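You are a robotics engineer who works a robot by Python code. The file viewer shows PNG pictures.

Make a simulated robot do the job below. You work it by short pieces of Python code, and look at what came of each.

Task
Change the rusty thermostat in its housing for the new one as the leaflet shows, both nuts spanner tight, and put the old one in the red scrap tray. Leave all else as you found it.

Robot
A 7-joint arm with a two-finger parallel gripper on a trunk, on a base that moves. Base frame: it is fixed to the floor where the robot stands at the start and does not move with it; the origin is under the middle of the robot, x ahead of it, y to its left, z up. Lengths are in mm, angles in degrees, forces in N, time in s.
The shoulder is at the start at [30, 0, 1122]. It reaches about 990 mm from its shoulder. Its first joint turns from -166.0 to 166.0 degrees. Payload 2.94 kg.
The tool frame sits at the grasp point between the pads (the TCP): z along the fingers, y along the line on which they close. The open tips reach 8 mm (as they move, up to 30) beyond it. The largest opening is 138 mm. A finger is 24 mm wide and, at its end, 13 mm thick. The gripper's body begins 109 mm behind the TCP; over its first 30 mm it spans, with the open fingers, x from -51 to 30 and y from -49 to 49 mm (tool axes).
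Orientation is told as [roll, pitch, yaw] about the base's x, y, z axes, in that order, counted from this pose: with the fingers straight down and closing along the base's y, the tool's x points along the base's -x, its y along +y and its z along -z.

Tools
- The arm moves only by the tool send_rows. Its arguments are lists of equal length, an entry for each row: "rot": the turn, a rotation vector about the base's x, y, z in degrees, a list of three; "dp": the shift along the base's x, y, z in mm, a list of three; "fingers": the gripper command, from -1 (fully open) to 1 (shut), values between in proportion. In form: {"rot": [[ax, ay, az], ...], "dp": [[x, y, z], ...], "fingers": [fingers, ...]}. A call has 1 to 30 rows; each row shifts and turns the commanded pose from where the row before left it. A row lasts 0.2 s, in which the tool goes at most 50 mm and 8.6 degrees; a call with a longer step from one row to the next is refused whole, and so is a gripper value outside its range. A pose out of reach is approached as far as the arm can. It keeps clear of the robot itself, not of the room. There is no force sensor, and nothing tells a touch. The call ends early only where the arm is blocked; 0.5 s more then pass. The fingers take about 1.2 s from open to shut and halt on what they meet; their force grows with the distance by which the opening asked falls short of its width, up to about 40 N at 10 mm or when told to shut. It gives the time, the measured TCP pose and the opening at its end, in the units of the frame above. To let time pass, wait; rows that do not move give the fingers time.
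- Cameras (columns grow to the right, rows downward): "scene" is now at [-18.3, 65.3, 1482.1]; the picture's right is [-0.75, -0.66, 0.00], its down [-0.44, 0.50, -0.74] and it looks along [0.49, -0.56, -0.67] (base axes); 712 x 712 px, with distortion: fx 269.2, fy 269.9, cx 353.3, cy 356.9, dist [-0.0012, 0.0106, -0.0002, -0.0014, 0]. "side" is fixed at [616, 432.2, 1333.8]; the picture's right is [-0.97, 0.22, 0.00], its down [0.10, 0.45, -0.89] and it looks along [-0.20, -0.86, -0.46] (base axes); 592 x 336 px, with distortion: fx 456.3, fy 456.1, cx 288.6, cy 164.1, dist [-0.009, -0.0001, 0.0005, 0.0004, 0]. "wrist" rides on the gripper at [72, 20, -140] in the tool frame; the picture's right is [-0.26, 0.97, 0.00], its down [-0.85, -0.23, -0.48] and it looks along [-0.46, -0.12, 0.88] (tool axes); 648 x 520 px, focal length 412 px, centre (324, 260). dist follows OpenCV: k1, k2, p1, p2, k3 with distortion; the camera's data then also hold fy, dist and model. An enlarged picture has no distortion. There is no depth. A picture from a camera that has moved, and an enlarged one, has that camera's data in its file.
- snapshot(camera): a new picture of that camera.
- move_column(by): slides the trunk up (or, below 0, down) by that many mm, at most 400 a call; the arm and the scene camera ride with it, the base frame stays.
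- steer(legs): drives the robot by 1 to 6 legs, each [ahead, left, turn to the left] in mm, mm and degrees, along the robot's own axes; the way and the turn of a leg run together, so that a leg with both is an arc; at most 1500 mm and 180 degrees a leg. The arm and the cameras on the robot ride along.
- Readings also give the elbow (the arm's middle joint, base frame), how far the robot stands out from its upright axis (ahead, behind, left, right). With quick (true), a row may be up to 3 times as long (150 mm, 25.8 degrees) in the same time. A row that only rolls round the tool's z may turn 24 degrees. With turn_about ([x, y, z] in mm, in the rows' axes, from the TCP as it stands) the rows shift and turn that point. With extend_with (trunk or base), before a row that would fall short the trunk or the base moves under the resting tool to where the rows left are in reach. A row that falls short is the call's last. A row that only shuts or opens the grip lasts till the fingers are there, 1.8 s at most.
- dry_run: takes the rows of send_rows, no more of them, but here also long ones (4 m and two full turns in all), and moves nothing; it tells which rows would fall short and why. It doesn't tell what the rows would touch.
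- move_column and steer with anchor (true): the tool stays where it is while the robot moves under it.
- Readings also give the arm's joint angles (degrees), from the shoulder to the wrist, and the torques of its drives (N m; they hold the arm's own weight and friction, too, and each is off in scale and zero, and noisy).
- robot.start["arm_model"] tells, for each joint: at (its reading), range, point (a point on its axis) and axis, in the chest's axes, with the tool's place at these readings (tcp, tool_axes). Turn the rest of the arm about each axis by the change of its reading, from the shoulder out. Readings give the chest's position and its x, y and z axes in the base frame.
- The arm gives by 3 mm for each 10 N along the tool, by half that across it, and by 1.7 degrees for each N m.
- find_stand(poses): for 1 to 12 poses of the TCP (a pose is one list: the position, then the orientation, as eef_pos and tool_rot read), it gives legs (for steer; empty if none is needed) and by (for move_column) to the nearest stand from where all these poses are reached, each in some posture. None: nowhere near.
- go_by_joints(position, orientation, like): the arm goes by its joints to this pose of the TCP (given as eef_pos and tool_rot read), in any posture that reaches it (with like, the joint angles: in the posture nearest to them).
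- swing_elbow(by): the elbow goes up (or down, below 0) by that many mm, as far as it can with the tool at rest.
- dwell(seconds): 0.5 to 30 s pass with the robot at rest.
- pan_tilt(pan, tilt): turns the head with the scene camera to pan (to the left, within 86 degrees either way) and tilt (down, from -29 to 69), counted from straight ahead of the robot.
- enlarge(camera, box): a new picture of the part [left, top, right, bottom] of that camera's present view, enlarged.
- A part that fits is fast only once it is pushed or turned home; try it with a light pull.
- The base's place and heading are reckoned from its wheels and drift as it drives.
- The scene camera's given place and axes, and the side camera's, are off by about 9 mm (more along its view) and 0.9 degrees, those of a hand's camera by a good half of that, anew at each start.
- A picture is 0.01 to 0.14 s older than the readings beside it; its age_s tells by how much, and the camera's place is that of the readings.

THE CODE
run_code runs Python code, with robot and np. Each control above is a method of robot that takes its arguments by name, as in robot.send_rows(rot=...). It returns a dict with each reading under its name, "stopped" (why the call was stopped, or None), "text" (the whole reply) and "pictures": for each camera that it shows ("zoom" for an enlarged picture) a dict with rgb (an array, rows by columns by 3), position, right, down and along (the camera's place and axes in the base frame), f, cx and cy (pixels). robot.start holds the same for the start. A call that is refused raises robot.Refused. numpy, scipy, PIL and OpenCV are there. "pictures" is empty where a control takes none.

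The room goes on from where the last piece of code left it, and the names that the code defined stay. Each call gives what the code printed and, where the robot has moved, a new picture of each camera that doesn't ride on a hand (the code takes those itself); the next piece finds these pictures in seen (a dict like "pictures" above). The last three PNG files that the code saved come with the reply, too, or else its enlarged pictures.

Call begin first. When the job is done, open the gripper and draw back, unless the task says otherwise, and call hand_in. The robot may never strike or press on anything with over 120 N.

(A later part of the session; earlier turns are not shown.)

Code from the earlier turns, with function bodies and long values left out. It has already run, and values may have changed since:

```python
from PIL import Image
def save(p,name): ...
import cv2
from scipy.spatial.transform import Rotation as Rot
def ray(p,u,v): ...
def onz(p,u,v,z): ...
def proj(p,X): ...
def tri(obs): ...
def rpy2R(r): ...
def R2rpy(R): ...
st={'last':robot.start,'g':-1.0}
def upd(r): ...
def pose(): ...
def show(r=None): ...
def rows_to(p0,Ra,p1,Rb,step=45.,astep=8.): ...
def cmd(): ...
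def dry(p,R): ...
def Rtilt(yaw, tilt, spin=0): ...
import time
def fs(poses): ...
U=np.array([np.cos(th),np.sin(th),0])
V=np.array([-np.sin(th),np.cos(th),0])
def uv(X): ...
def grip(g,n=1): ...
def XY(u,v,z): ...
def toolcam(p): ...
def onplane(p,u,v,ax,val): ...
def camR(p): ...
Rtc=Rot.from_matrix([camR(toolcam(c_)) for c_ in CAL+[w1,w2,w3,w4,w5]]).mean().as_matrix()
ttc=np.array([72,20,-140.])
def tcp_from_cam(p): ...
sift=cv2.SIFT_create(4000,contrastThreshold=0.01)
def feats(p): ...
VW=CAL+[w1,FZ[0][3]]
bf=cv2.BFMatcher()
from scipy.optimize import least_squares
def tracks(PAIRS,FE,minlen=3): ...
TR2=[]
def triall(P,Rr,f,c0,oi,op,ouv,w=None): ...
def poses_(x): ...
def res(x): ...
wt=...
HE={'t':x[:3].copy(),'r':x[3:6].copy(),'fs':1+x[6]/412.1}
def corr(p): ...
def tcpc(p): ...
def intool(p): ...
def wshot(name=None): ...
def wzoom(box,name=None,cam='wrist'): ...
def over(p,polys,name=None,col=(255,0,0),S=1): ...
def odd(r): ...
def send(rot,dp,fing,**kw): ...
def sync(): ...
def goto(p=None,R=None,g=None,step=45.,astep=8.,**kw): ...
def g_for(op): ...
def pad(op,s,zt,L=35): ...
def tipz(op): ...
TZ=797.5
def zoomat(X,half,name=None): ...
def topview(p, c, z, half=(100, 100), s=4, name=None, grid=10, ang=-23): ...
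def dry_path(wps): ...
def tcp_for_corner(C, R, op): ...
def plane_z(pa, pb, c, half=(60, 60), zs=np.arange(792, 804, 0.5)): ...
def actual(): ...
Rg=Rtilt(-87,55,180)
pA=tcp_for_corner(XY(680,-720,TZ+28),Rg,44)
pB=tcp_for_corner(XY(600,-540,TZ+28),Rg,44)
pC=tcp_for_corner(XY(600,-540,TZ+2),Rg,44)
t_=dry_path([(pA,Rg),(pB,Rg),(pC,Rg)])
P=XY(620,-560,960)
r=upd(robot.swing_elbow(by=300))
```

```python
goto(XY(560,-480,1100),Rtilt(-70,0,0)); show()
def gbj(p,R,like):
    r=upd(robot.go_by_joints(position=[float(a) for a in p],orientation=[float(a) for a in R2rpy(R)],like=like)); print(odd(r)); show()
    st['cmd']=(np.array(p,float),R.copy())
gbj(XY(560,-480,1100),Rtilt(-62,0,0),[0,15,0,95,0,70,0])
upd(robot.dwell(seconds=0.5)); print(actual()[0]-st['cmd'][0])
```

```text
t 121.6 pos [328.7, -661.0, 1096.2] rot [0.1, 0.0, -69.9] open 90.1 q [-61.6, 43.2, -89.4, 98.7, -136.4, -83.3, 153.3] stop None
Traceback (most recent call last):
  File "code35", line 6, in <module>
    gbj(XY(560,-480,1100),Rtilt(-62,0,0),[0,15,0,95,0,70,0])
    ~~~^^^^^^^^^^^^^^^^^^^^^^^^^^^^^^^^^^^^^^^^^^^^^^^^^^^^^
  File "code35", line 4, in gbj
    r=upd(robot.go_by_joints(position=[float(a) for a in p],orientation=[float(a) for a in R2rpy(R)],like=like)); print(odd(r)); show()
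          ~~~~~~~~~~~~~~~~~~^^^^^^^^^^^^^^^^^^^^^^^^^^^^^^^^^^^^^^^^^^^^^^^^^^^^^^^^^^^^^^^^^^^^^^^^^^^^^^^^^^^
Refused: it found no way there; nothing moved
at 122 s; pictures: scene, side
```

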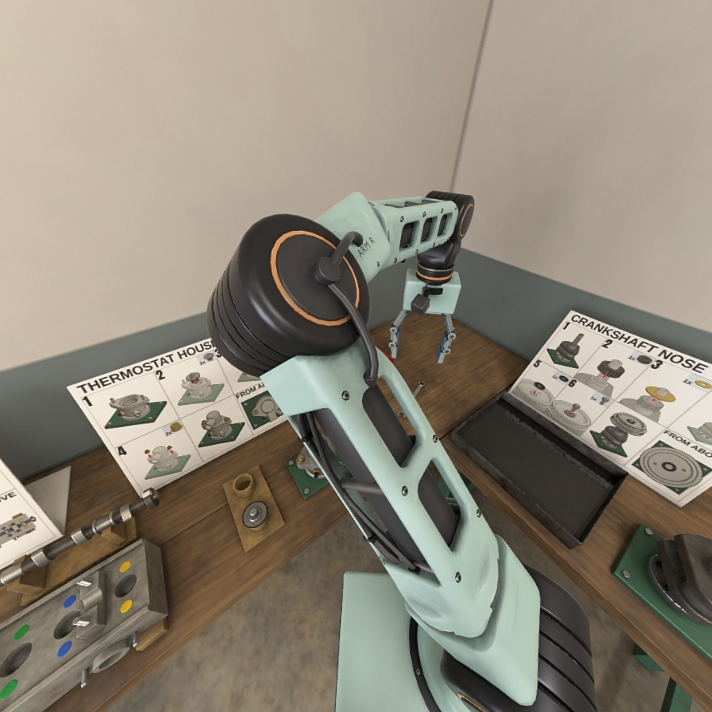

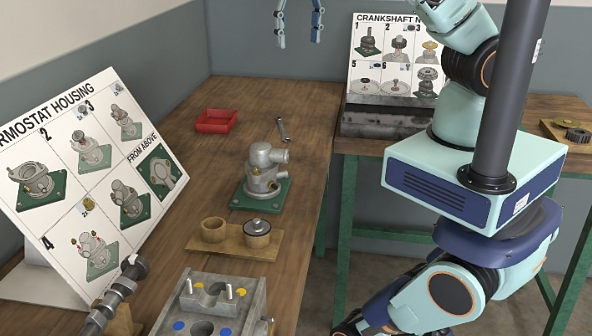

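```python
AM=robot.start['arm_model']
def chest():
    r=st['last']; return np.array(r['chest position'],float),np.array(r['chest axes'],float).T
def fk(q,full=False):
    c,C=chest(); Rr=np.eye(3); t=np.zeros(3); pts=[];axs=[]
    for i in range(7):
        a=np.array(AM['axis'][i]);a=a/np.linalg.norm(a);p=np.array(AM['point'][i])
        pts.append(c+C@(Rr@p+t)); axs.append(C@Rr@a)
        Ri=Rot.from_rotvec(a*np.radians(q[i]-AM['at'][i])).as_matrix()
        t=t+Rr@(p-Ri@p); Rr=Rr@Ri
    P=c+C@(Rr@np.array(AM['tcp'])+t); R=C@Rr@np.array(AM['tool_axes']).T
    return (P,R,np.array(pts),np.array(axs)) if full else (P,R)
q0=np.array(st['last']['joint angles']); P_,R_=fk(q0); print(P_,R2rpy(R_),pose()[0])
q1=np.array([0,15,0,95,0,70,0.])
for s_ in np.linspace(0,1,9):
    P_,R_,pts,_=fk(q0+(q1-q0)*s_,True); print(s_,uv(P_),R_[:,2],uv(pts[3]))
```

```text
[ 328.56 -660.53 1096.43] [  0.04   0.05 -69.77] [ 328.7 -661.  1096.2]
0.0 [ 560.53 -479.64 1096.43] [ 0.  0. -1.] [ 438.25 -150.65 1384.98]
0.125 [ 662.17 -538.2  1086.11] [ 0.3  -0.25 -0.92] [ 432.94 -185.71 1395.42]
0.25 [ 730.49 -604.49 1115.35] [ 0.46 -0.51 -0.73] [ 422.07 -217.02 1405.61]
0.375 [ 745.18 -676.62 1155.63] [ 0.42 -0.73 -0.53] [ 406.49 -243.74 1415.65]
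0.5 [ 709.5  -735.64 1175.78] [ 0.22 -0.87 -0.45] [ 387.18 -265.23 1425.53]
0.625 [ 648.43 -756.35 1161.72] [-0.02 -0.85 -0.52] [ 365.17 -281.01 1435.23]
0.75 [ 593.47 -722.   1124.96] [-0.16 -0.68 -0.72] [ 341.56 -290.77 1444.61]
0.875 [ 563.89 -633.46 1095.17] [-0.14 -0.37 -0.92] [ 317.49 -294.4  1453.51]
1.0 [ 556.8  -508.65 1102.09] [-0.  0. -1.] [ 294.12 -291.99 1461.72]
at 122 s; pictures: none, as the robot has not moved
```

```python
def jpath(q1,n=3):
    q0=np.array(st['last']['joint angles'])
    for s_ in np.linspace(0,1,n+1)[1:]:
        q=q0+(np.array(q1)-q0)*s_; P_,R_=fk(q); gbj(P_,R_,[float(a) for a in q])
jpath(q1,3)
sync(); print(st['cmd'][0]-fk(st['last']['joint angles'])[0])
```

```text
[]
t 123.4 pos [432.0, -893.1, 1143.3] rot [-4.1, -53.7, -50.5] open 90.1 q [-39.9, 32.8, -57.6, 97.4, -92.2, -31.1, 102.4] stop None
[]
t 125.3 pos [282.5, -936.9, 1149.8] rot [-23.5, -50.7, -66.1] open 90.1 q [-19.4, 24.1, -28.6, 96.2, -45.8, 18.9, 51.0] stop None
[]
t 127.2 pos [313.5, -686.5, 1101.1] rot [0.2, 0.0, -62.7] open 90.1 q [-1.3, 15.0, -1.8, 95.0, 0.6, 70.1, -0.5] stop None
[ 0.56  1.14 -0.66]
at 128 s; pictures: scene, side
```

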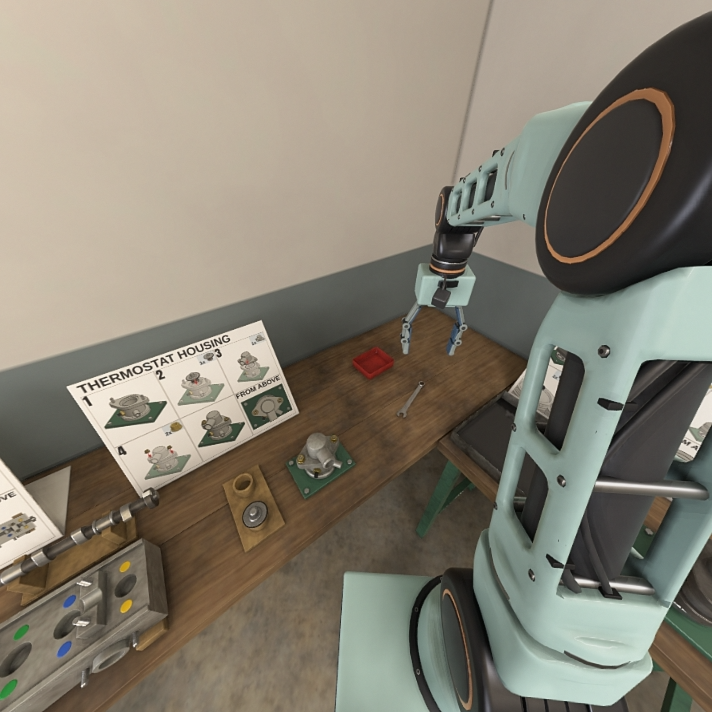

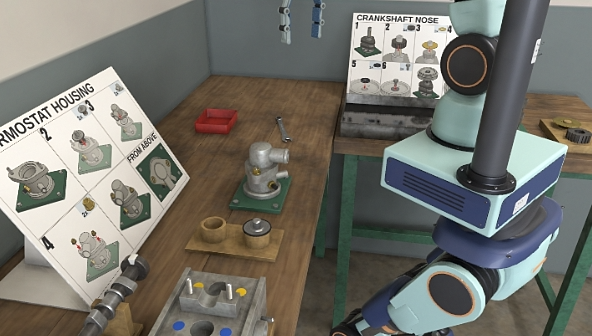

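```python
HV=[]
Hc=XY(603,-222,885)
for (u,v,z,R) in [(640,-225,985,Rtilt(-23,0)),(600,-200,985,Rtilt(-113,0)),(600,-245,985,Rtilt(67,0)),(540,-222,960,Rtilt(-23,20))]:
    if len(HV)==2: goto(XY(600,-222,990),Rtilt(-23,0))
    goto(XY(u,v,z),R,g=-1); upd(robot.dwell(seconds=0.5)); show()
    p=wshot(); zz=zoomat(Hc,135); HV.append((p,zz))
Image.fromarray(np.vstack([np.hstack([HV[0][1]['rgb'],HV[1][1]['rgb']]),np.hstack([HV[2][1]['rgb'],HV[3][1]['rgb']])])).save('a.png')
```

```text
t 130.8 pos [502.4, -457.4, 984.4] rot [0.2, 0.1, -23.0] open 137.6 q [-24.9, 19.9, 15.2, 109.8, -6.4, 51.2, 3.7] stop None
t 134.2 pos [473.8, -420.3, 986.7] rot [0.1, 0.3, -113.0] open 137.6 q [-39.4, 13.6, 1.3, 117.9, -0.1, 48.4, 91.1] stop None
t 140.4 pos [458.2, -462.3, 986.9] rot [0.0, 0.0, 67.3] open 137.6 q [-10.3, 15.6, 27.2, 117.2, -9.2, 49.2, -87.0] stop None
t 145.4 pos [409.9, -417.9, 961.5] rot [0.0, -19.8, -22.7] open 137.6 q [65.0, 8.5, 104.1, 146.6, -26.3, 17.2, 22.1] stop None
at 145 s; pictures: scene, side, a.png
```

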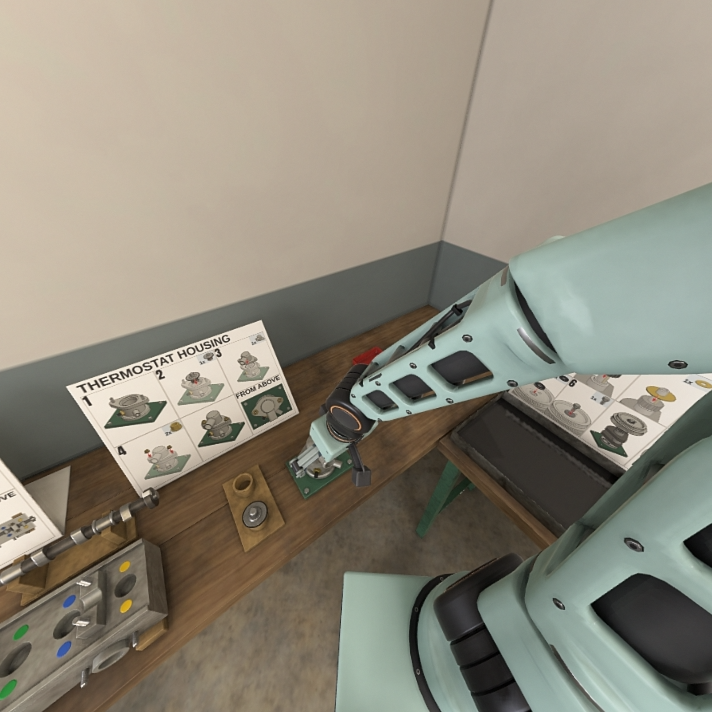

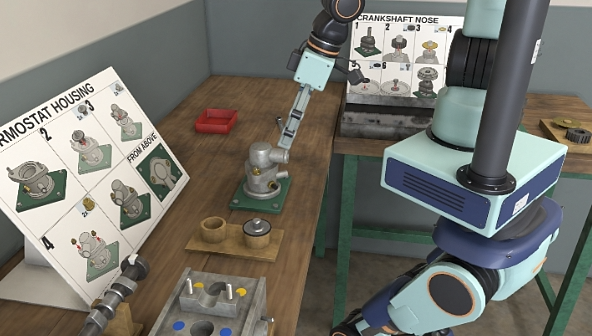

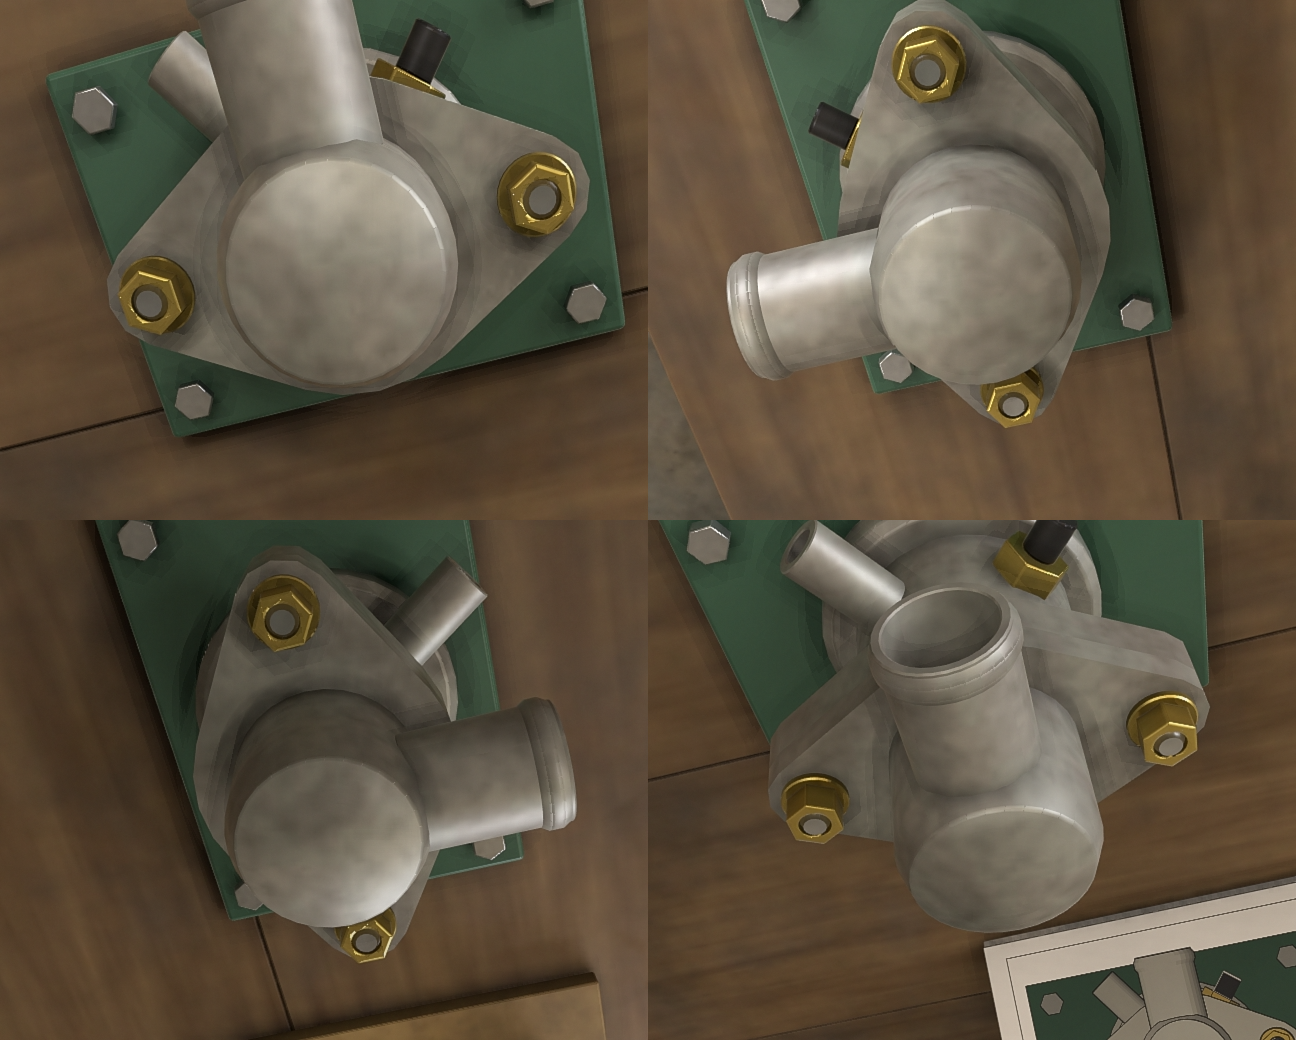

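```python
Z=[h[1] for h in HV]
sR,e=tri([(Z[0],149,302),(Z[1],366,405),(Z[2],283,102),(Z[3],167,305)]); print('studR',uv(sR),e)
sL,e=tri([(Z[0],542,200),(Z[1],280,72),(Z[2],367,422),(Z[3],522,225)]); print('studL',uv(sL),e, np.linalg.norm(sL-sR))
X,e=tri([(Z[0],337,272),(Z[1],327,295),(Z[2],329,322),(Z[3],355,348)]); print('dome',uv(X),e)
X,e=tri([(Z[0],155,293),(Z[2],283,92),(Z[3],168,282)]); print('flangeR',uv(X),e)
X,e=tri([(Z[0],536,194),(Z[1],282,62),(Z[3],515,203)]); print('flangeL',uv(X),e)
X,e=tri([(Z[0],586,302),(Z[1],133,8),(Z[3],60,25)][:1]+[(Z[2],248,375)]); print('bolt',uv(X),e)
goto(XY(600,-222,1020),Rtilt(-23,0)); show()
r=upd(robot.swing_elbow(by=300)); show(); print(uv(r['elbow']))
Hc=(sL+sR)/2
Image.fromarray(np.vstack([np.hstack([topview(Z[i],s_,s_[2]+1,(15,15),12,grid=5) for i in range(4)]) for s_ in (sL,sR)])).save('a.png')
```

```text
studR [ 602.08 -264.65  886.9 ] [1.64, 1.24, 0.2, 0.49]
studL [ 604.09 -172.24  887.21] [1.43, 1.1, 0.07, 0.45] 92.43204942035166
dome [ 602.98 -218.29  914.61] [1.83, 1.13, 0.38, 0.6]
flangeR [ 601.35 -264.58  879.09] [1.46, 1.16, 0.8]
flangeL [ 604.19 -171.96  878.53] [1.78, 1.35, 0.63]
bolt [ 648.41 -154.46  808.18] [1.41, 1.41]
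OFF by [ 0.04 -5.71  1.2 ] 0.33
t 146.6 pos [465.6, -444.5, 1021.2] rot [0.1, 0.1, -22.7] open 137.6 q [19.2, 23.1, 67.6, 114.6, -25.0, 58.9, 20.4] stop None
t 147.5 pos [466.1, -444.6, 1021.7] rot [0.1, 0.0, -22.7] open 137.6 q [5.6, 15.6, 48.9, 114.7, -14.1, 55.7, 10.4] stop None
[ 298.17 -277.34 1463.2 ]
at 148 s; pictures: scene, side, a.png
```

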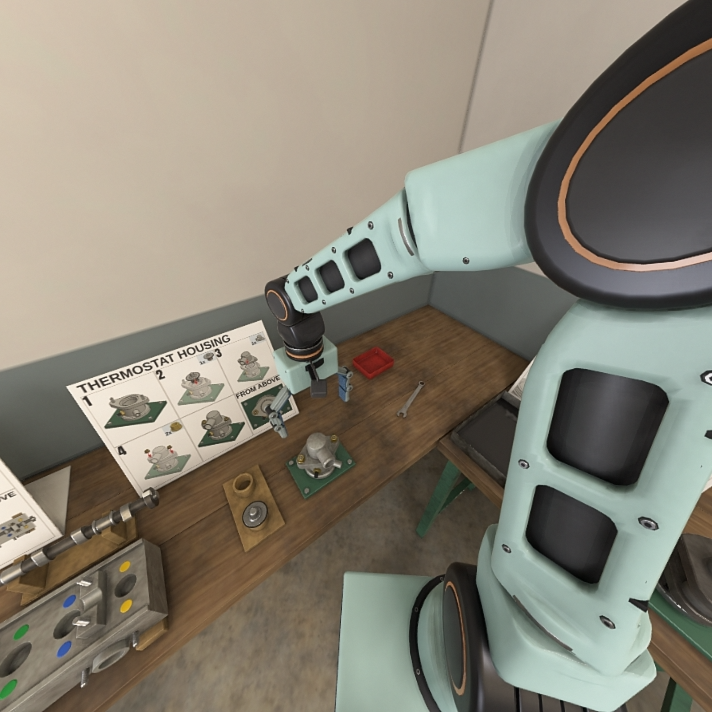

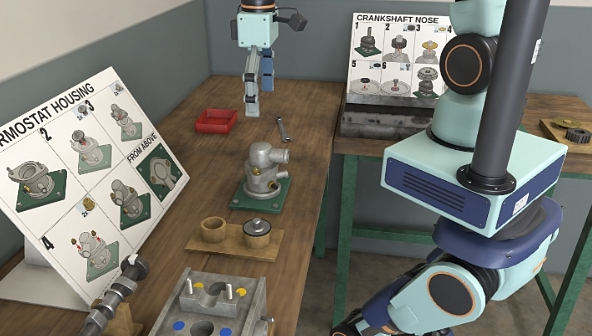

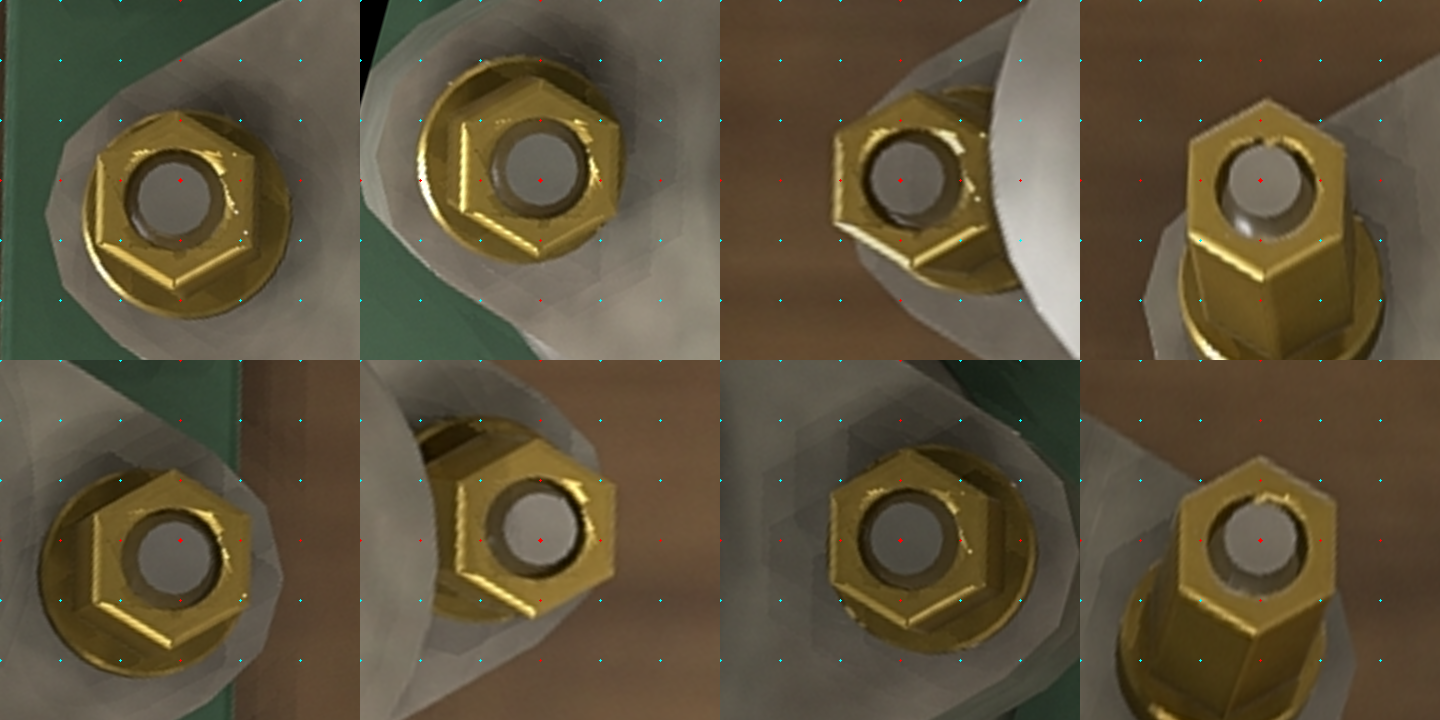

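```python
sync()
MV=[h[0] for h in HV]; MC=[None]*4
for (u,v,z,yaw) in [(600,-222,1000,-23),(600,-120,960,-23),(600,-100,960,20),(600,-130,960,67),(620,-300,960,67),(620,-330,950,20),(620,-340,950,-23),(620,-420,950,-23),(620,-420,950,-70),(620,-330,960,-113),(620,-120,970,-113),(640,-200,980,-160),(620,-230,980,-65)]:
    goto(XY(u,v,z),Rtilt(yaw,0),g=-1); upd(robot.dwell(seconds=0.5)); MV.append(wshot()); MC.append(st['cmd'])
show()
Image.fromarray(np.vstack([np.hstack([c['rgb'][::2,::2] for c in MV[5+4*k:9+4*k]]) for k in range(3)])).save('a.png')
```

```text
OFF by [ 1.63  5.22 -1.4 ] 0.42
OFF by [-2.81  5.97 -1.8 ] 0.49
OFF by [-0.57  6.52 -0.7 ] 0.5
OFF by [-1.43  5.51 -2.1 ] 0.42
OFF by [-0.58  5.27 -0.6 ] 0.17
t 175.0 pos [479.8, -451.2, 980.5] rot [0.4, 0.0, -65.2] open 137.6 q [-6.4, 19.7, 36.0, 114.9, -14.8, 49.6, 52.9] stop None
at 175 s; pictures: scene, side, a.png
```

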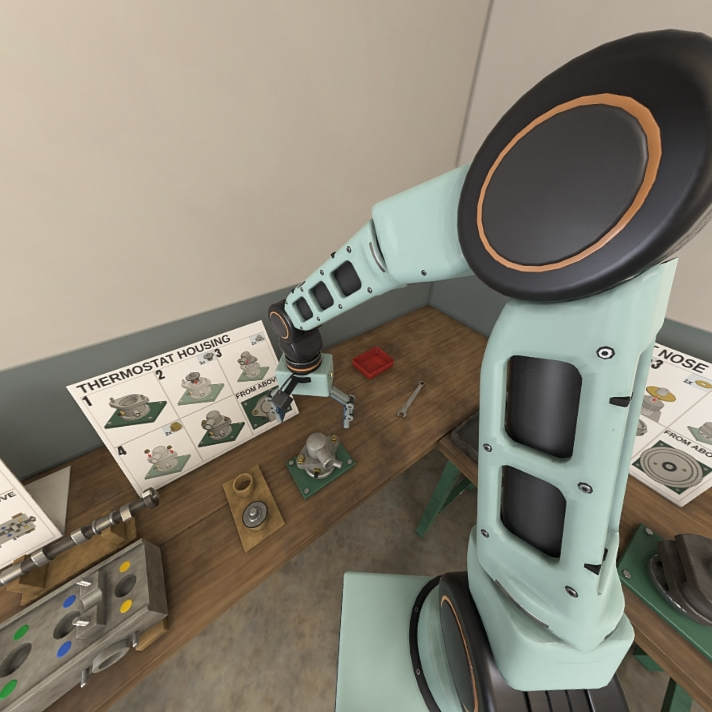

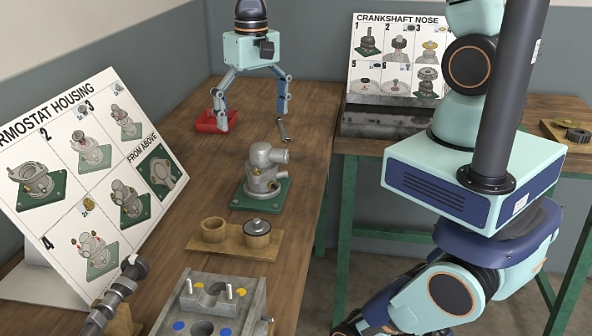

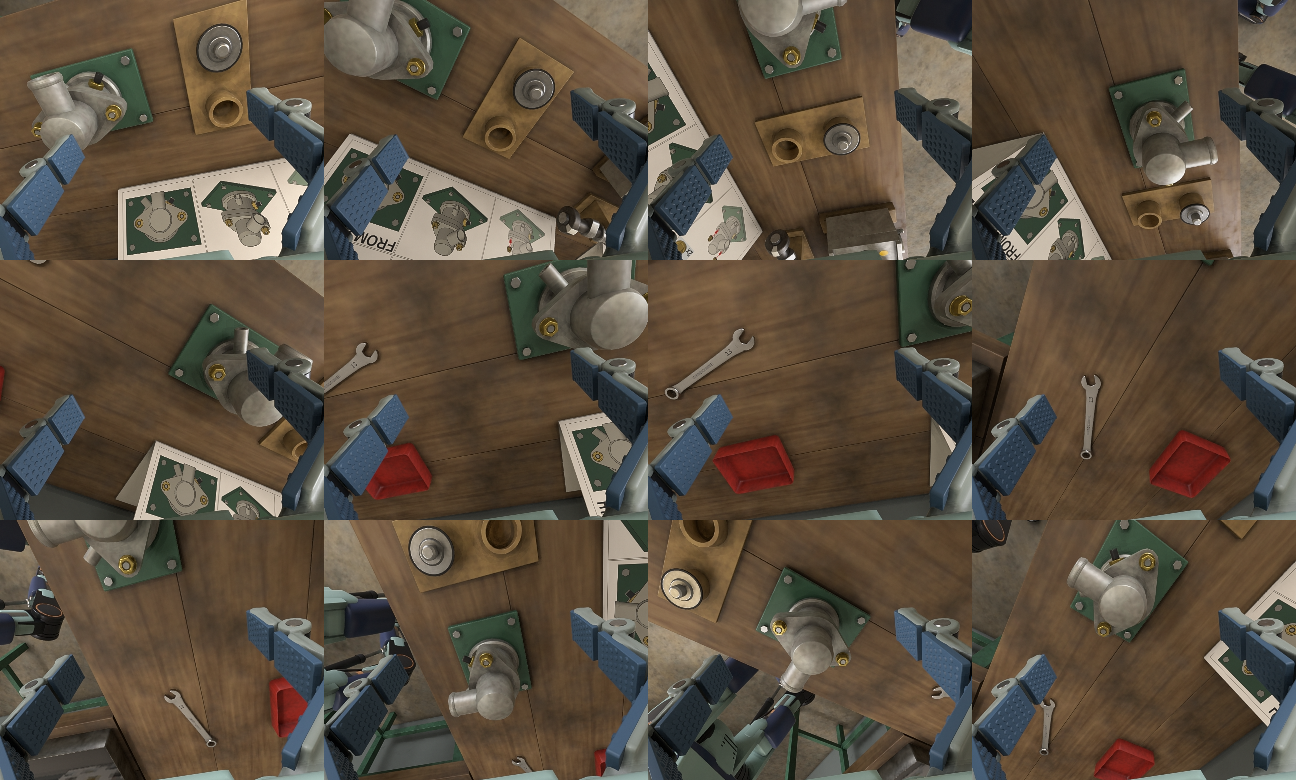

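```python
def rawv(p):
    q=dict(p); q.update(p.get('raw',{})); return q
def build(VWc):
    FE=[feats(p) for p in VWc]; PAIRS=[]
    for i in range(len(VWc)):
        for j in range(i+1,len(VWc)):
            m=bf.knnMatch(FE[i][1],FE[j][1],k=2); good=[]
            for a_,b_ in m:
                if a_.distance<0.75*b_.distance:
                    X,e=tri([(VWc[i],*FE[i][0][a_.queryIdx]),(VWc[j],*FE[j][0][a_.trainIdx])])
                    if e[0]<2.5 and 770<X[2]<1100: good.append((a_.queryIdx,a_.trainIdx))
            PAIRS.append((i,j,good))
    T=[t for t in tracks(PAIRS,FE,3) if max(tri([(VWc[i],*p) for i,p in t])[1])<3]
    return FE,T
FE2,T2=build(MV); print(len(T2))
VA=[rawv(p) for p in VW]+[rawv(p) for p in MV]; n0=len(VW)
TA=TR2+[[(i+n0,p) for i,p in t] for t in T2]
oi=np.array([i for t in TA for i,_ in t]); op=np.array([k for k,t in enumerate(TA) for _ in t]); ouv=np.array([p for t in TA for _,p in t])
nv=len(VA); Cp=np.array([p['position'] for p in VA]); CR=np.array([camR(p) for p in VA])
def res(x):
    P,Rr,pv=poses_(x); X,e=triall(P,Rr,412.1+x[6],np.array([324+x[7],260+x[8]]),oi,op,ouv,wt+1e-6)
    return np.r_[(e*wt[:,None]).ravel()/0.35,(pv[:,:3]/0.7).ravel(),(pv[:,3:]/0.07).ravel(),x[:3]/5,x[3:6]/0.6,x[6]/0.2,x[7:9]/1]
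x=np.zeros(9+6*nv); x[:3]=HE['t']; x[3:6]=HE['r']; wt=np.ones(len(oi))
t0=time.time()
for it in range(3):
    s=least_squares(res,x,loss='soft_l1' if it<1 else 'linear',max_nfev=6); x=s.x
    P,Rr,pv=poses_(x); X,e=triall(P,Rr,412.1+x[6],np.array([324+x[7],260+x[8]]),oi,op,ouv,wt+1e-6); en=np.linalg.norm(e,axis=1)
    bad=np.zeros(len(X),bool); bad[op[en>(1.5,1.1,1.1)[it]]]=True; wt=(~bad[op]).astype(float); print(it,np.median(en),wt.mean(),time.time()-t0)
print(x[:9]); print(np.sqrt(np.diag(np.linalg.inv(s.jac.T@s.jac)))[:9]); print(pv[n0:]); 
Xn=X[len(TR2):][~bad[len(TR2):]]; m_=abs(Xn[:,2]-798)<3; print(np.median(Xn[m_,2]),m_.sum(),len(Xn))
A_=np.c_[Xn[m_]@U-600,Xn[m_]@V+250,np.ones(m_.sum())]; print(np.linalg.lstsq(A_,Xn[m_,2],rcond=None)[0]*[1000,1000,1])
```

```text
1791
0 0.3638817637398512 0.8630622645690228 12.292372703552246
1 0.3457764760053581 0.7531575448703745 22.359275579452515
2 0.3529741828187414 0.7533052662678189 36.08921575546265
[ 4.44 -1.96  2.36  0.11 -0.46 -0.06  0.14 -0.26 -0.2 ]
[0.19 0.56 1.08 0.02 0.04 0.06 0.15 0.06 0.11]
[[ 0.38 -1.16 -0.34 -0.05 -0.07  0.03]
 [-0.7   0.49  0.12 -0.03  0.04 -0.01]
 [-0.25  0.19 -0.43 -0.03 -0.07  0.04]
 [-0.73  0.11  0.35 -0.06 -0.04  0.01]
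 [ 0.16 -0.8  -0.02 -0.01  0.03  0.04]
 [ 0.63  0.34  0.75  0.07  0.13  0.08]
 [-0.55 -0.31  0.35  0.04 -0.02 -0.04]
 [ 0.62  0.37 -0.27  0.07  0.07 -0.09]
 [-0.77 -0.64  0.79 -0.12 -0.13 -0.06]
 [ 0.38  0.09 -0.01 -0.    0.02 -0.04]
 [ 0.13  1.02  0.48  0.03  0.08 -0.  ]
 [ 0.63  0.56 -0.58  0.07 -0.02 -0.01]
 [ 0.12  0.01 -1.31 -0.06  0.01 -0.  ]
 [ 0.41 -0.85  0.03 -0.01  0.03 -0.01]
 [ 0.45  0.62  0.57 -0.01 -0.04 -0.04]
 [-0.73 -0.41 -0.45 -0.05  0.02  0.06]
 [-0.18  0.37 -0.02  0.07 -0.02  0.05]]
799.7307685149989 995 1387
[ -0.17  -0.17 799.52]
at 175 s; pictures: none, as the robot has not moved
```

```python
HE['t']=x[:3].copy(); HE['r']=x[3:6].copy(); HE['c']=x[7:9].copy(); TZ=799.7
dRhe=Rot.from_rotvec(HE['r'],degrees=True).as_matrix()
def setpose(p,Pc,Rc):
    q=dict(p); q['position']=Pc.copy(); q['right'],q['down'],q['along']=Rc[:,0].copy(),Rc[:,1].copy(),Rc[:,2].copy()
    Rr_=Rc@dRhe.T; Pr=Pc-Rr_@HE['t']; Rt=Rr_@Rtc.T; q['T']=(Pr-Rt@ttc,Rt); return q
def corr(p):
    if p.get('corr'): return p
    q=dict(p); R=camR(p); q['raw']={k:p[k] for k in ('position','right','down','along','f','cx','cy')}
    s_=p['f']/412.1; q['cx']=p['cx']+HE['c'][0]*s_; q['cy']=p['cy']+HE['c'][1]*s_; q['corr']=True
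    return setpose(q,np.array(p['position'])+R@HE['t'],R@dRhe)
def tcpc(p): return p['T']
MVb=[]
for k,p in enumerate(MV):
    q=dict(p); q['cx']=324+HE['c'][0]; q['cy']=260+HE['c'][1]; q=setpose(q,P[n0+k],Rr[n0+k]); MVb.append(q)
    if MC[k] is not None: print(uv(q['T'][0]-MC[k][0]),uv(p['tcp'][0]-q['T'][0]),Rot.from_matrix(q['T'][1]@MC[k][1].T).as_rotvec(degrees=True))
# map: all features of the map views that belong to good tracks
MAPX=[];MAPD=[]
for k,t in enumerate(T2):
    if bad[len(TR2)+k]: continue
    for i,p in t:
        j=np.argmin(((FE2[i][0]-p)**2).sum(1)); MAPX.append(X[len(TR2)+k]); MAPD.append(FE2[i][1][j])
MAPX=np.array(MAPX);MAPD=np.array(MAPD); print(MAPX.shape)
def relz(zp,p):
    q=dict(zp); q=setpose(q,p['position'],camR(p)); s_=zp['f']/412.1
    q['cx']=zp['raw'].get('cx',zp['cx'])+HE['c'][0]*s_; q['cy']=zp['raw'].get('cy',zp['cy'])+HE['c'][1]*s_; return q
Z=[relz(HV[i][1],MVb[i]) for i in range(4)]
sR,e=tri([(Z[0],149,302),(Z[1],366,405),(Z[2],283,102),(Z[3],167,305)]); print('studR',uv(sR),e)
sL,e=tri([(Z[0],542,200),(Z[1],280,72),(Z[2],367,422),(Z[3],522,225)]); print('studL',uv(sL),e, np.linalg.norm(sL-sR))
X_,e=tri([(Z[0],337,272),(Z[1],327,295),(Z[2],329,322),(Z[3],355,348)]); print('dome',uv(X_),e)
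X_,e=tri([(Z[0],155,293),(Z[2],283,92),(Z[3],168,282)]); print('flangeR',uv(X_),e)
X_,e=tri([(Z[0],536,194),(Z[1],282,62),(Z[3],515,203)]); print('flangeL',uv(X_),e)
```

```text
[-0.17  1.2   0.44] [-0.85  2.06 -0.74] [0.03 0.02 0.24]
[-0.24  2.96  0.36] [-0.86  1.13  0.24] [0.04 0.06 0.23]
[0.43 3.04 0.17] [0.13 1.2  0.03] [-0.05 -0.03 -0.03]
[ 0.6   2.6  -0.12] [-1.24  0.94  0.32] [-0.05 -0.13 -0.19]
[ 0.52  3.18 -0.7 ] [-1.   -0.23  0.  ] [ 0.14  0.06 -0.19]
[-0.68  4.06 -0.37] [-0.17  1.36 -1.03] [-0.2   0.11 -0.12]
[-1.9   4.39  0.29] [-0.51 -0.93 -1.19] [0.04 0.05 0.07]
[-3.73  3.67 -0.27] [-1.41  0.73 -1.23] [0.06 0.03 0.12]
[-2.78  4.21 -0.16] [-0.04 -0.66 -0.24] [0.11 0.01 0.05]
[-2.9   5.56 -0.56] [-0.13  0.13 -0.24] [ 0.   -0.36 -0.18]
[-3.41  5.54 -1.4 ] [-0.11 -1.16 -0.7 ] [-0.02 -0.36 -0.14]
[-1.44  6.01 -0.42] [-1.14 -1.16 -0.18] [0.03 0.03 0.01]
[-1.67  2.49  0.38] [-0.38 -0.35  0.12] [ 0.06 -0.33 -0.11]
(5914, 3)
studR [ 602.15 -264.67  888.22] [0.13, 0.39, 0.29, 0.02]
studL [ 604.08 -172.82  888.3 ] [0.17, 0.24, 0.38, 0.1] 91.8712711011006
dome [ 603.   -218.61  915.68] [0.33, 0.3, 0.22, 0.2]
flangeR [ 601.91 -264.73  879.92] [0.34, 0.31, 0.4]
flangeL [ 604.39 -172.6   879.3 ] [0.5, 0.37, 0.22]
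at 175 s; pictures: none, as the robot has not moved
```

```python
flann=cv2.FlannBasedMatcher(dict(algorithm=1,trees=4),dict(checks=64))
from scipy.spatial import cKDTree
def locate(p,verbose=False):
    g=cv2.cvtColor(p['rgb'],cv2.COLOR_RGB2GRAY); g=cv2.createCLAHE(2.0,(4,4)).apply(g)
    k,d=sift.detectAndCompute(g,None); pts=np.array([a.pt for a in k])
    Y=(MAPX-p['position'])@camR(p); ok=Y[:,2]>50
    uvp=proj(p,MAPX[ok]); Xs=MAPX[ok]; Ds=MAPD[ok]
    ins=(uvp[:,0]>0)&(uvp[:,0]<648)&(uvp[:,1]>0)&(uvp[:,1]<520); uvp,Xs,Ds=uvp[ins],Xs[ins],Ds[ins]
    if len(uvp)<20: p['n']=0; return p
    tree=cKDTree(uvp); M=[]
    for i,nb in enumerate(tree.query_ball_point(pts,9)):
        if not nb: continue
        dd=np.linalg.norm(Ds[nb]-d[i],axis=1); j=np.argmin(dd)
        if dd[j]<230: M.append((i,nb[j]))
    if len(M)<12: p['n']=0; return p
    M=np.array(M); a=pts[M[:,0]]; Xm=Xs[M[:,1]]; P0=np.array(p['position']); Rc=camR(p); c0=np.array([p['cx'],p['cy']])
    def er(y):
        Yc=(Xm-P0-y[:3])@(Rot.from_rotvec(y[3:],degrees=True).as_matrix()@Rc); return Yc[:,:2]/Yc[:,2:]*p['f']+c0-a
    y=np.zeros(6); w=np.ones(len(a))
    for sc in (2,0.7,0.5):
        s=least_squares(lambda y:np.r_[er(y).ravel()/0.45,y[:3]/1.5,y[3:]/0.06],y,loss='cauchy',f_scale=sc/0.45); y=s.x
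    n=int((np.linalg.norm(er(y),axis=1)<1.2).sum())
    if verbose: print('loc',len(M),n,y)
    if n<15: p['n']=0; return p
    q=setpose(p,P0+y[:3],Rot.from_rotvec(y[3:],degrees=True).as_matrix()@Rc); q['n']=n; return q
def wshot(name=None,loc=True):
    r=robot.snapshot(camera='wrist'); p=r['pictures']['wrist']; p['tcp']=pose(); p=corr(p)
    if loc: p=locate(p)
    st['w']=p
    if name: save(p,name)
    return p
def zoomat(X,half,name=None,p=None):
    p=p or wshot(); u,v=proj(p,X); hw=half; hh=half*0.8
    u=min(max(u,hw),648-hw); v=min(max(v,hh),520-hh)
    z=wzoom([u-hw,v-hh,u+hw,v+hh],name); z=setpose(z,p['position'],camR(p)); return z
def rep(tag=''):
    p=wshot(); c=st['cmd']; print(tag,'t',st['last']['t'],'n',p['n'],'true-cmd',uv(p['T'][0]-c[0]),Rot.from_matrix(p['T'][1]@c[1].T).as_rotvec(degrees=True),'read-true',uv(pose()[0]-p['T'][0]),'chest',st['last']['chest position']); return p
goto(XY(604,-173,960),Rtilt(-23,0),g=g_for(30)); rep()
for k in range(3): upd(robot.dwell(seconds=2)); rep('rest')
for d_ in (0.5,0.5,0.5,0.5,-0.5,-0.5,-0.5,-0.5):
    goto(cmd()[0]+d_*V); rep('v%+.1f'%d_)
for d_ in (1,1,-1,-1):
    goto(cmd()[0]+d_*U); rep('u%+.1f'%d_)
for yaw in (7,37,7,-23,-53,-83,-23):
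    goto(None,Rtilt(yaw,0)); rep('yaw%d'%yaw)
```

```text
t 176.5 n 252 true-cmd [-2.37  3.51  0.34] [0.1  0.07 0.19] read-true [0.07 0.13 0.06] chest [85.8, -244.0, 1122.3]
rest t 178.5 n 265 true-cmd [-2.21  3.11  0.44] [0.17 0.04 0.02] read-true [0.02 0.04 0.06] chest [85.8, -244.0, 1122.3]
rest t 180.5 n 231 true-cmd [-2.24  3.21  0.41] [0.15 0.02 0.01] read-true [ 0.14 -0.03  0.09] chest [85.8, -244.0, 1122.3]
rest t 182.5 n 275 true-cmd [-2.22  3.09  0.34] [0.16 0.02 0.01] read-true [0.12 0.09 0.16] chest [85.8, -244.0, 1122.3]
OFF by [-0.18  6.39  0.2 ] 0.24
v+0.5 t 183.0 n 240 true-cmd [-1.64  3.6   0.43] [0.17 0.05 0.02] read-true [-1.02  2.21 -0.23] chest [85.9, -244.0, 1122.3]
OFF by [-0.38  5.83  0.2 ] 0.24
v+0.5 t 183.3 n 251 true-cmd [-1.67  2.99  0.29] [0.14 0.03 0.01] read-true [-0.96  2.23 -0.09] chest [85.8, -244.0, 1122.3]
v+0.5 t 183.8 n 260 true-cmd [-1.02  3.47  0.48] [0.18 0.06 0.03] read-true [-0.82  0.93 -1.68] chest [85.9, -244.0, 1122.3]
v+0.5 t 184.1 n 246 true-cmd [-1.1   2.73  0.31] [0.17 0.02 0.03] read-true [-0.66  0.99 -1.51] chest [85.8, -244.0, 1122.3]
v-0.5 t 184.4 n 244 true-cmd [-1.05  3.25  0.37] [0.17 0.03 0.01] read-true [-0.71  0.96 -1.57] chest [85.8, -244.0, 1122.3]
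OFF by [ 0.12  5.03 -1.2 ] 0.24
v-0.5 t 184.7 n 268 true-cmd [-1.1   3.75  0.38] [0.16 0.01 0.01] read-true [-0.76  0.93 -1.58] chest [85.8, -244.0, 1122.3]
OFF by [ 0.72  4.99 -0.6 ] 0.24
v-0.5 t 185.1 n 249 true-cmd [-0.33  3.72  0.35] [0.17 0.02 0.01] read-true [-0.96  1.16 -0.95] chest [85.8, -244.0, 1122.3]
v-0.5 t 185.5 n 256 true-cmd [-0.87  3.08  0.26] [ 0.17  0.02 -0.01] read-true [-0.76  1.28 -0.36] chest [85.7, -244.0, 1122.3]
u+1.0 t 185.9 n 258 true-cmd [-1.11  2.64  0.41] [0.18 0.03 0.03] read-true [-0.53  0.18 -0.71] chest [85.8, -244.0, 1122.3]
u+1.0 t 186.4 n 243 true-cmd [-0.62  2.92  0.28] [0.16 0.02 0.03] read-true [-0.1   1.26 -1.28] chest [85.9, -244.0, 1122.3]
u-1.0 t 186.9 n 276 true-cmd [-0.61  3.33  0.25] [0.16 0.03 0.  ] read-true [-0.15 -0.02 -0.55] chest [85.8, -243.9, 1122.3]
u-1.0 t 187.3 n 257 true-cmd [-0.23  2.65  0.32] [ 0.15  0.03 -0.01] read-true [-1.46 -0.16  0.38] chest [85.7, -244.0, 1122.3]
yaw7 t 188.6 n 189 true-cmd [-0.19  2.9   0.17] [ 0.12 -0.03 -0.02] read-true [-1.47  1.56 -0.37] chest [85.8, -243.9, 1121.9]
yaw37 t 189.8 n 124 true-cmd [0.08 3.55 0.53] [ 0.15 -0.    0.02] read-true [-1.74  0.9  -0.53] chest [85.8, -244.0, 1121.9]
OFF by [ 0.41  5.15 -0.5 ] 0.2
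yaw7 t 191.0 n 203 true-cmd [-0.22  3.5  -0.07] [ 0.11 -0.02  0.08] read-true [-1.42  1.4  -0.43] chest [85.8, -243.9, 1121.9]
yaw-23 t 192.2 n 261 true-cmd [0.1  2.6  1.04] [ 0.18 -0.02 -0.31] read-true [-0.13  0.81 -1.14] chest [85.8, -244.0, 1122.4]
yaw-53 t 193.4 n 333 true-cmd [0.07 3.2  0.12] [ 0.18 -0.12 -0.23] read-true [-1.25  0.37 -0.12] chest [85.8, -244.0, 1122.4]
yaw-83 t 194.6 n 231 true-cmd [-1.21  3.63 -0.45] [ 0.19 -0.12 -0.04] read-true [-0.47 -0.16  0.45] chest [85.8, -244.0, 1122.4]
yaw-23 t 196.5 n 229 true-cmd [-1.09  2.61  0.32] [ 0.18 -0.1  -0.08] read-true [-0.47  1.34 -0.82] chest [85.8, -244.0, 1121.9]
at 196 s; pictures: scene, side
```

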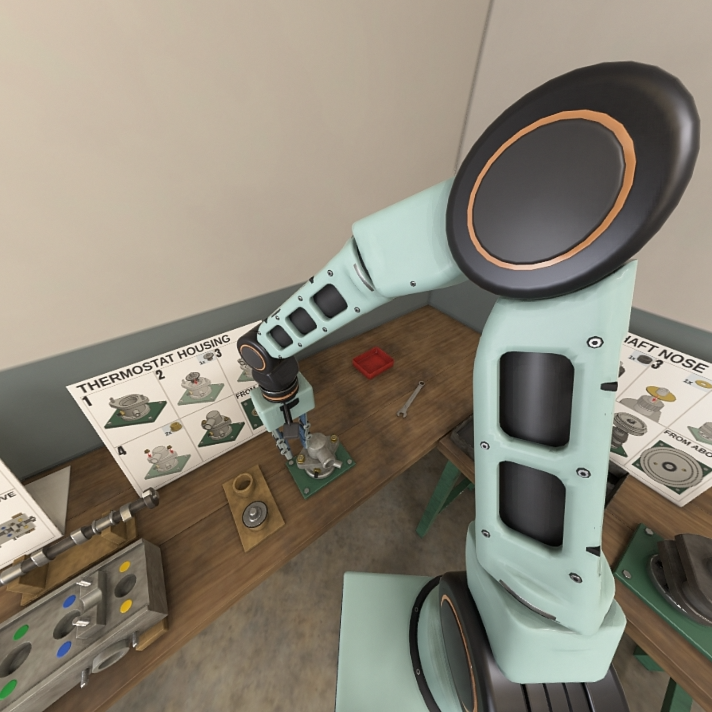

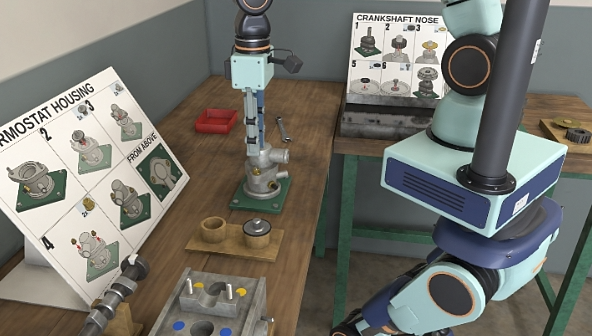

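```python
def truepose():
    p=wshot(); return p['T']
def servo(p,R=None,tol=0.4,n=5,verbose=True,**kw):
    p=np.array(p,float)
    if R is None: R=cmd()[1]
    goto(p,R,**kw)
    for k in range(n+1):
        t,Rt=truepose(); e=t-p; ea=Rot.from_matrix(Rt@R.T).as_rotvec(degrees=True)
        if (np.abs(uv(e)).max()<tol and np.abs(ea).max()<0.3) or k==n or st['w']['n']==0: break
        gain=1.0 if np.linalg.norm(e)>1.2 else 0.8
        st['cmd']=(p+gain*e,Rot.from_rotvec(0.8*ea,degrees=True).as_matrix()@R); goto(p,R)
    if verbose: print('servo',k,'n',st['w']['n'],'err',uv(e),ea)
    return e
def goto(p=None,R=None,g=None,step=45.,astep=8.,**kw):
    p0,Ra=cmd()
    p=p0 if p is None else np.array(p,float)
    if R is None: R=Ra
    elif np.shape(R)==(3,): R=rpy2R(R)
    if g is not None: st['g']=g
    rot,dp=rows_to(p0,Ra,p,R,step,astep)
    r=send(rot,dp,[st['g']]*len(rot),**kw)
    if st['short']:
        sync(); raise RuntimeError('move fell short')
    st['cmd']=(p.copy(),R.copy())
    pm,Rm=pose(); e=np.linalg.norm(pm-p); ea=np.linalg.norm(Rot.from_matrix(Rm@R.T).as_rotvec(degrees=True))
    if e>8 or ea>2.5: print('OFF by',pm-p,round(ea,2))
    return r
def sync():
    upd(robot.dwell(seconds=0.5)); st['cmd']=truepose()
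def jac():
    P_,R_,pts,axs=fk(st['last']['joint angles'],True)
    return np.vstack([np.cross(axs,(P_-pts)/1000).T,axs.T])
def tq(): return np.array(st['last']['joint torques'])
def force(t0):
    # force that the tool exerts (N, bench axes), from the change of the drives' torques
    J=jac()[:3]; wgt=1/np.array([0.4,0.7,0.4,0.35,0.1,0.1,0.1])
    return uv(np.linalg.lstsq(J.T*wgt[:,None],(tq()-t0)*wgt,rcond=None)[0])
def wrench(t0):
    J=jac(); wgt=1/np.array([0.4,0.7,0.4,0.35,0.1,0.1,0.1])
    w_=np.linalg.lstsq(J.T*wgt[:,None],(tq()-t0)*wgt,rcond=None)[0]; return np.r_[uv(w_[:3]),uv(w_[3:])]
goto(XY(604,-173,990),Rtilt(-23,0)); goto(XY(600,-400,990),g=g_for(14))
servo(XY(600,-400,TZ+29+12)); print(st['last']['opening'],tipz(14))
goto(cmd()[0]-[0,0,6],step=3); t0=tq()
for k in range(9):
    goto(cmd()[0]-[0,0,1]); t,_=truepose(); print(round(cmd()[0][2]-TZ,2),round(t[2]-TZ,2),st['w']['n'],force(t0),st['last']['opening'])
    if force(t0)[2]<-7: break
wshot('a.png'); goto(cmd()[0]+[0,0,40],step=10);
```

```text
servo 4 n 111 err [-0.06  0.18  0.21] [-0.24 -0.17 -0.04]
13.6 28.932802122726045
34.0 35.35 106 [ 0.12  0.17 -0.33] 13.6
33.0 34.26 83 [-0.    0.36 -0.1 ] 13.6
32.0 33.41 117 [0.   0.27 0.02] 13.6
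31.0 33.44 100 [-0.3   0.43  0.84] 13.6
30.0 31.12 80 [-0.15  0.32  0.15] 13.6
29.0 30.15 89 [-0.04  0.36 -0.28] 13.6
28.0 29.2 86 [-0.51  0.6   1.26] 13.6
27.0 29.19 81 [ 0.52 -0.05 -3.2 ] 13.6
26.0 29.3 86 [ 0.91  0.02 -6.45] 13.6
at 208 s; pictures: scene, side, a.png
```

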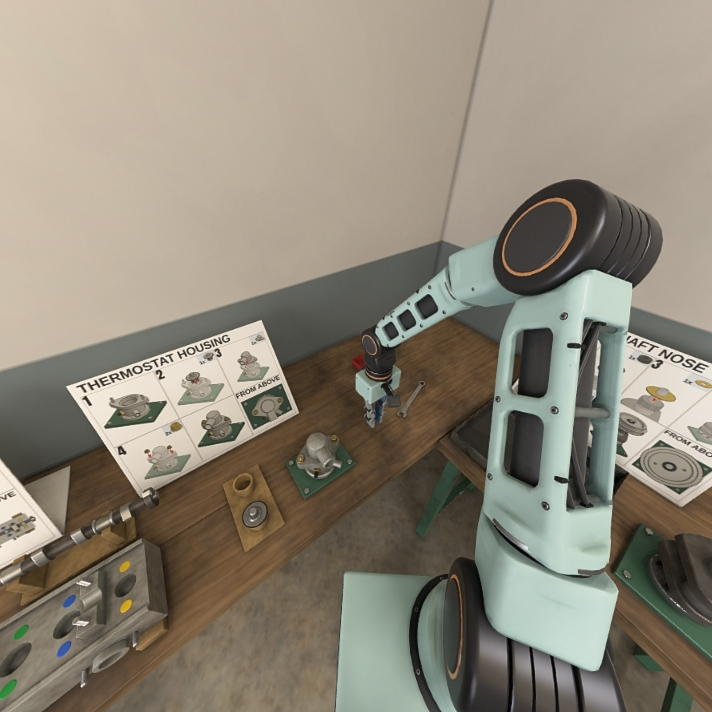

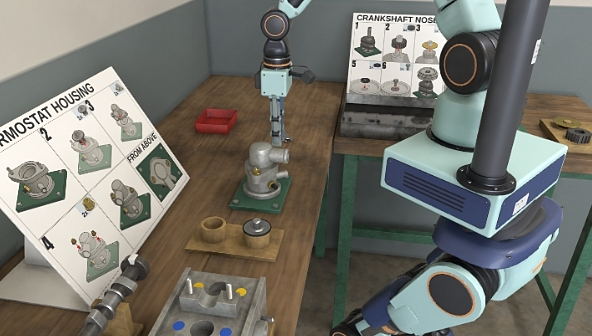

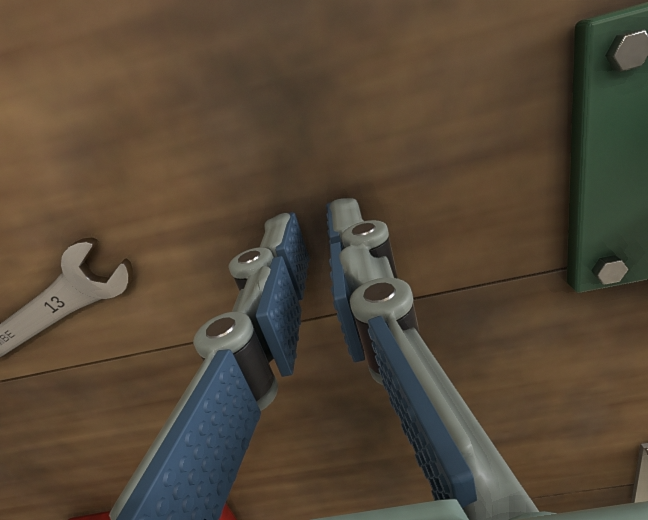

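```python
p=MVb[11]; 
print(uv(onz(p,2*(1091-972),2*(385-260),805)),uv(onz(p,2*(1086-972),2*(455-260),808)))
SH=onz(p,2*(1091-972),2*(383-260),805); SRg=onz(p,2*(1086-972),2*(455-260),808)
SV=[]
for (c_,off,yaw,z) in [(SH,-55,-87,880),(SRg,-55,-87,880),((SH+SRg)/2,60,3,870)]:
    R=Rtilt(yaw,0); goto(np.r_[c_[:2],z]+R[:,0]*off,R,g=g_for(100)); upd(robot.dwell(seconds=0.5))
    p=wshot(); print(p['n']); SV.append((p,zoomat(SH,54,p=p),zoomat(SRg,54,p=p)))
Image.fromarray(np.vstack([np.hstack([SV[0][1]['rgb'],SV[1][2]['rgb']]),np.hstack([SV[2][1]['rgb'],SV[2][2]['rgb']])])).save('a.png')
```

```text
[ 665.36 -495.03  805.  ] [ 798.4  -554.88  808.  ]
43
NOTE ['out of reach, approached as far as the arm can: row 4 (row 4: the arm is stretched; short by 26.0 mm and 0.0 degrees)']
STOPPED None
Traceback (most recent call last):
  File "code45", line 7, in <module>
    R=Rtilt(yaw,0); goto(np.r_[c_[:2],z]+R[:,0]*off,R,g=g_for(100)); upd(robot.dwell(seconds=0.5))
                    ~~~~^^^^^^^^^^^^^^^^^^^^^^^^^^^^^^^^^^^^^^^^^^^
  File "code44", line 24, in goto
    sync(); raise RuntimeError('move fell short')
            ^^^^^^^^^^^^^^^^^^^^^^^^^^^^^^^^^^^^^
RuntimeError: move fell short
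at 213 s; pictures: scene, side, 396_zoom.png, 397_zoom.png
```

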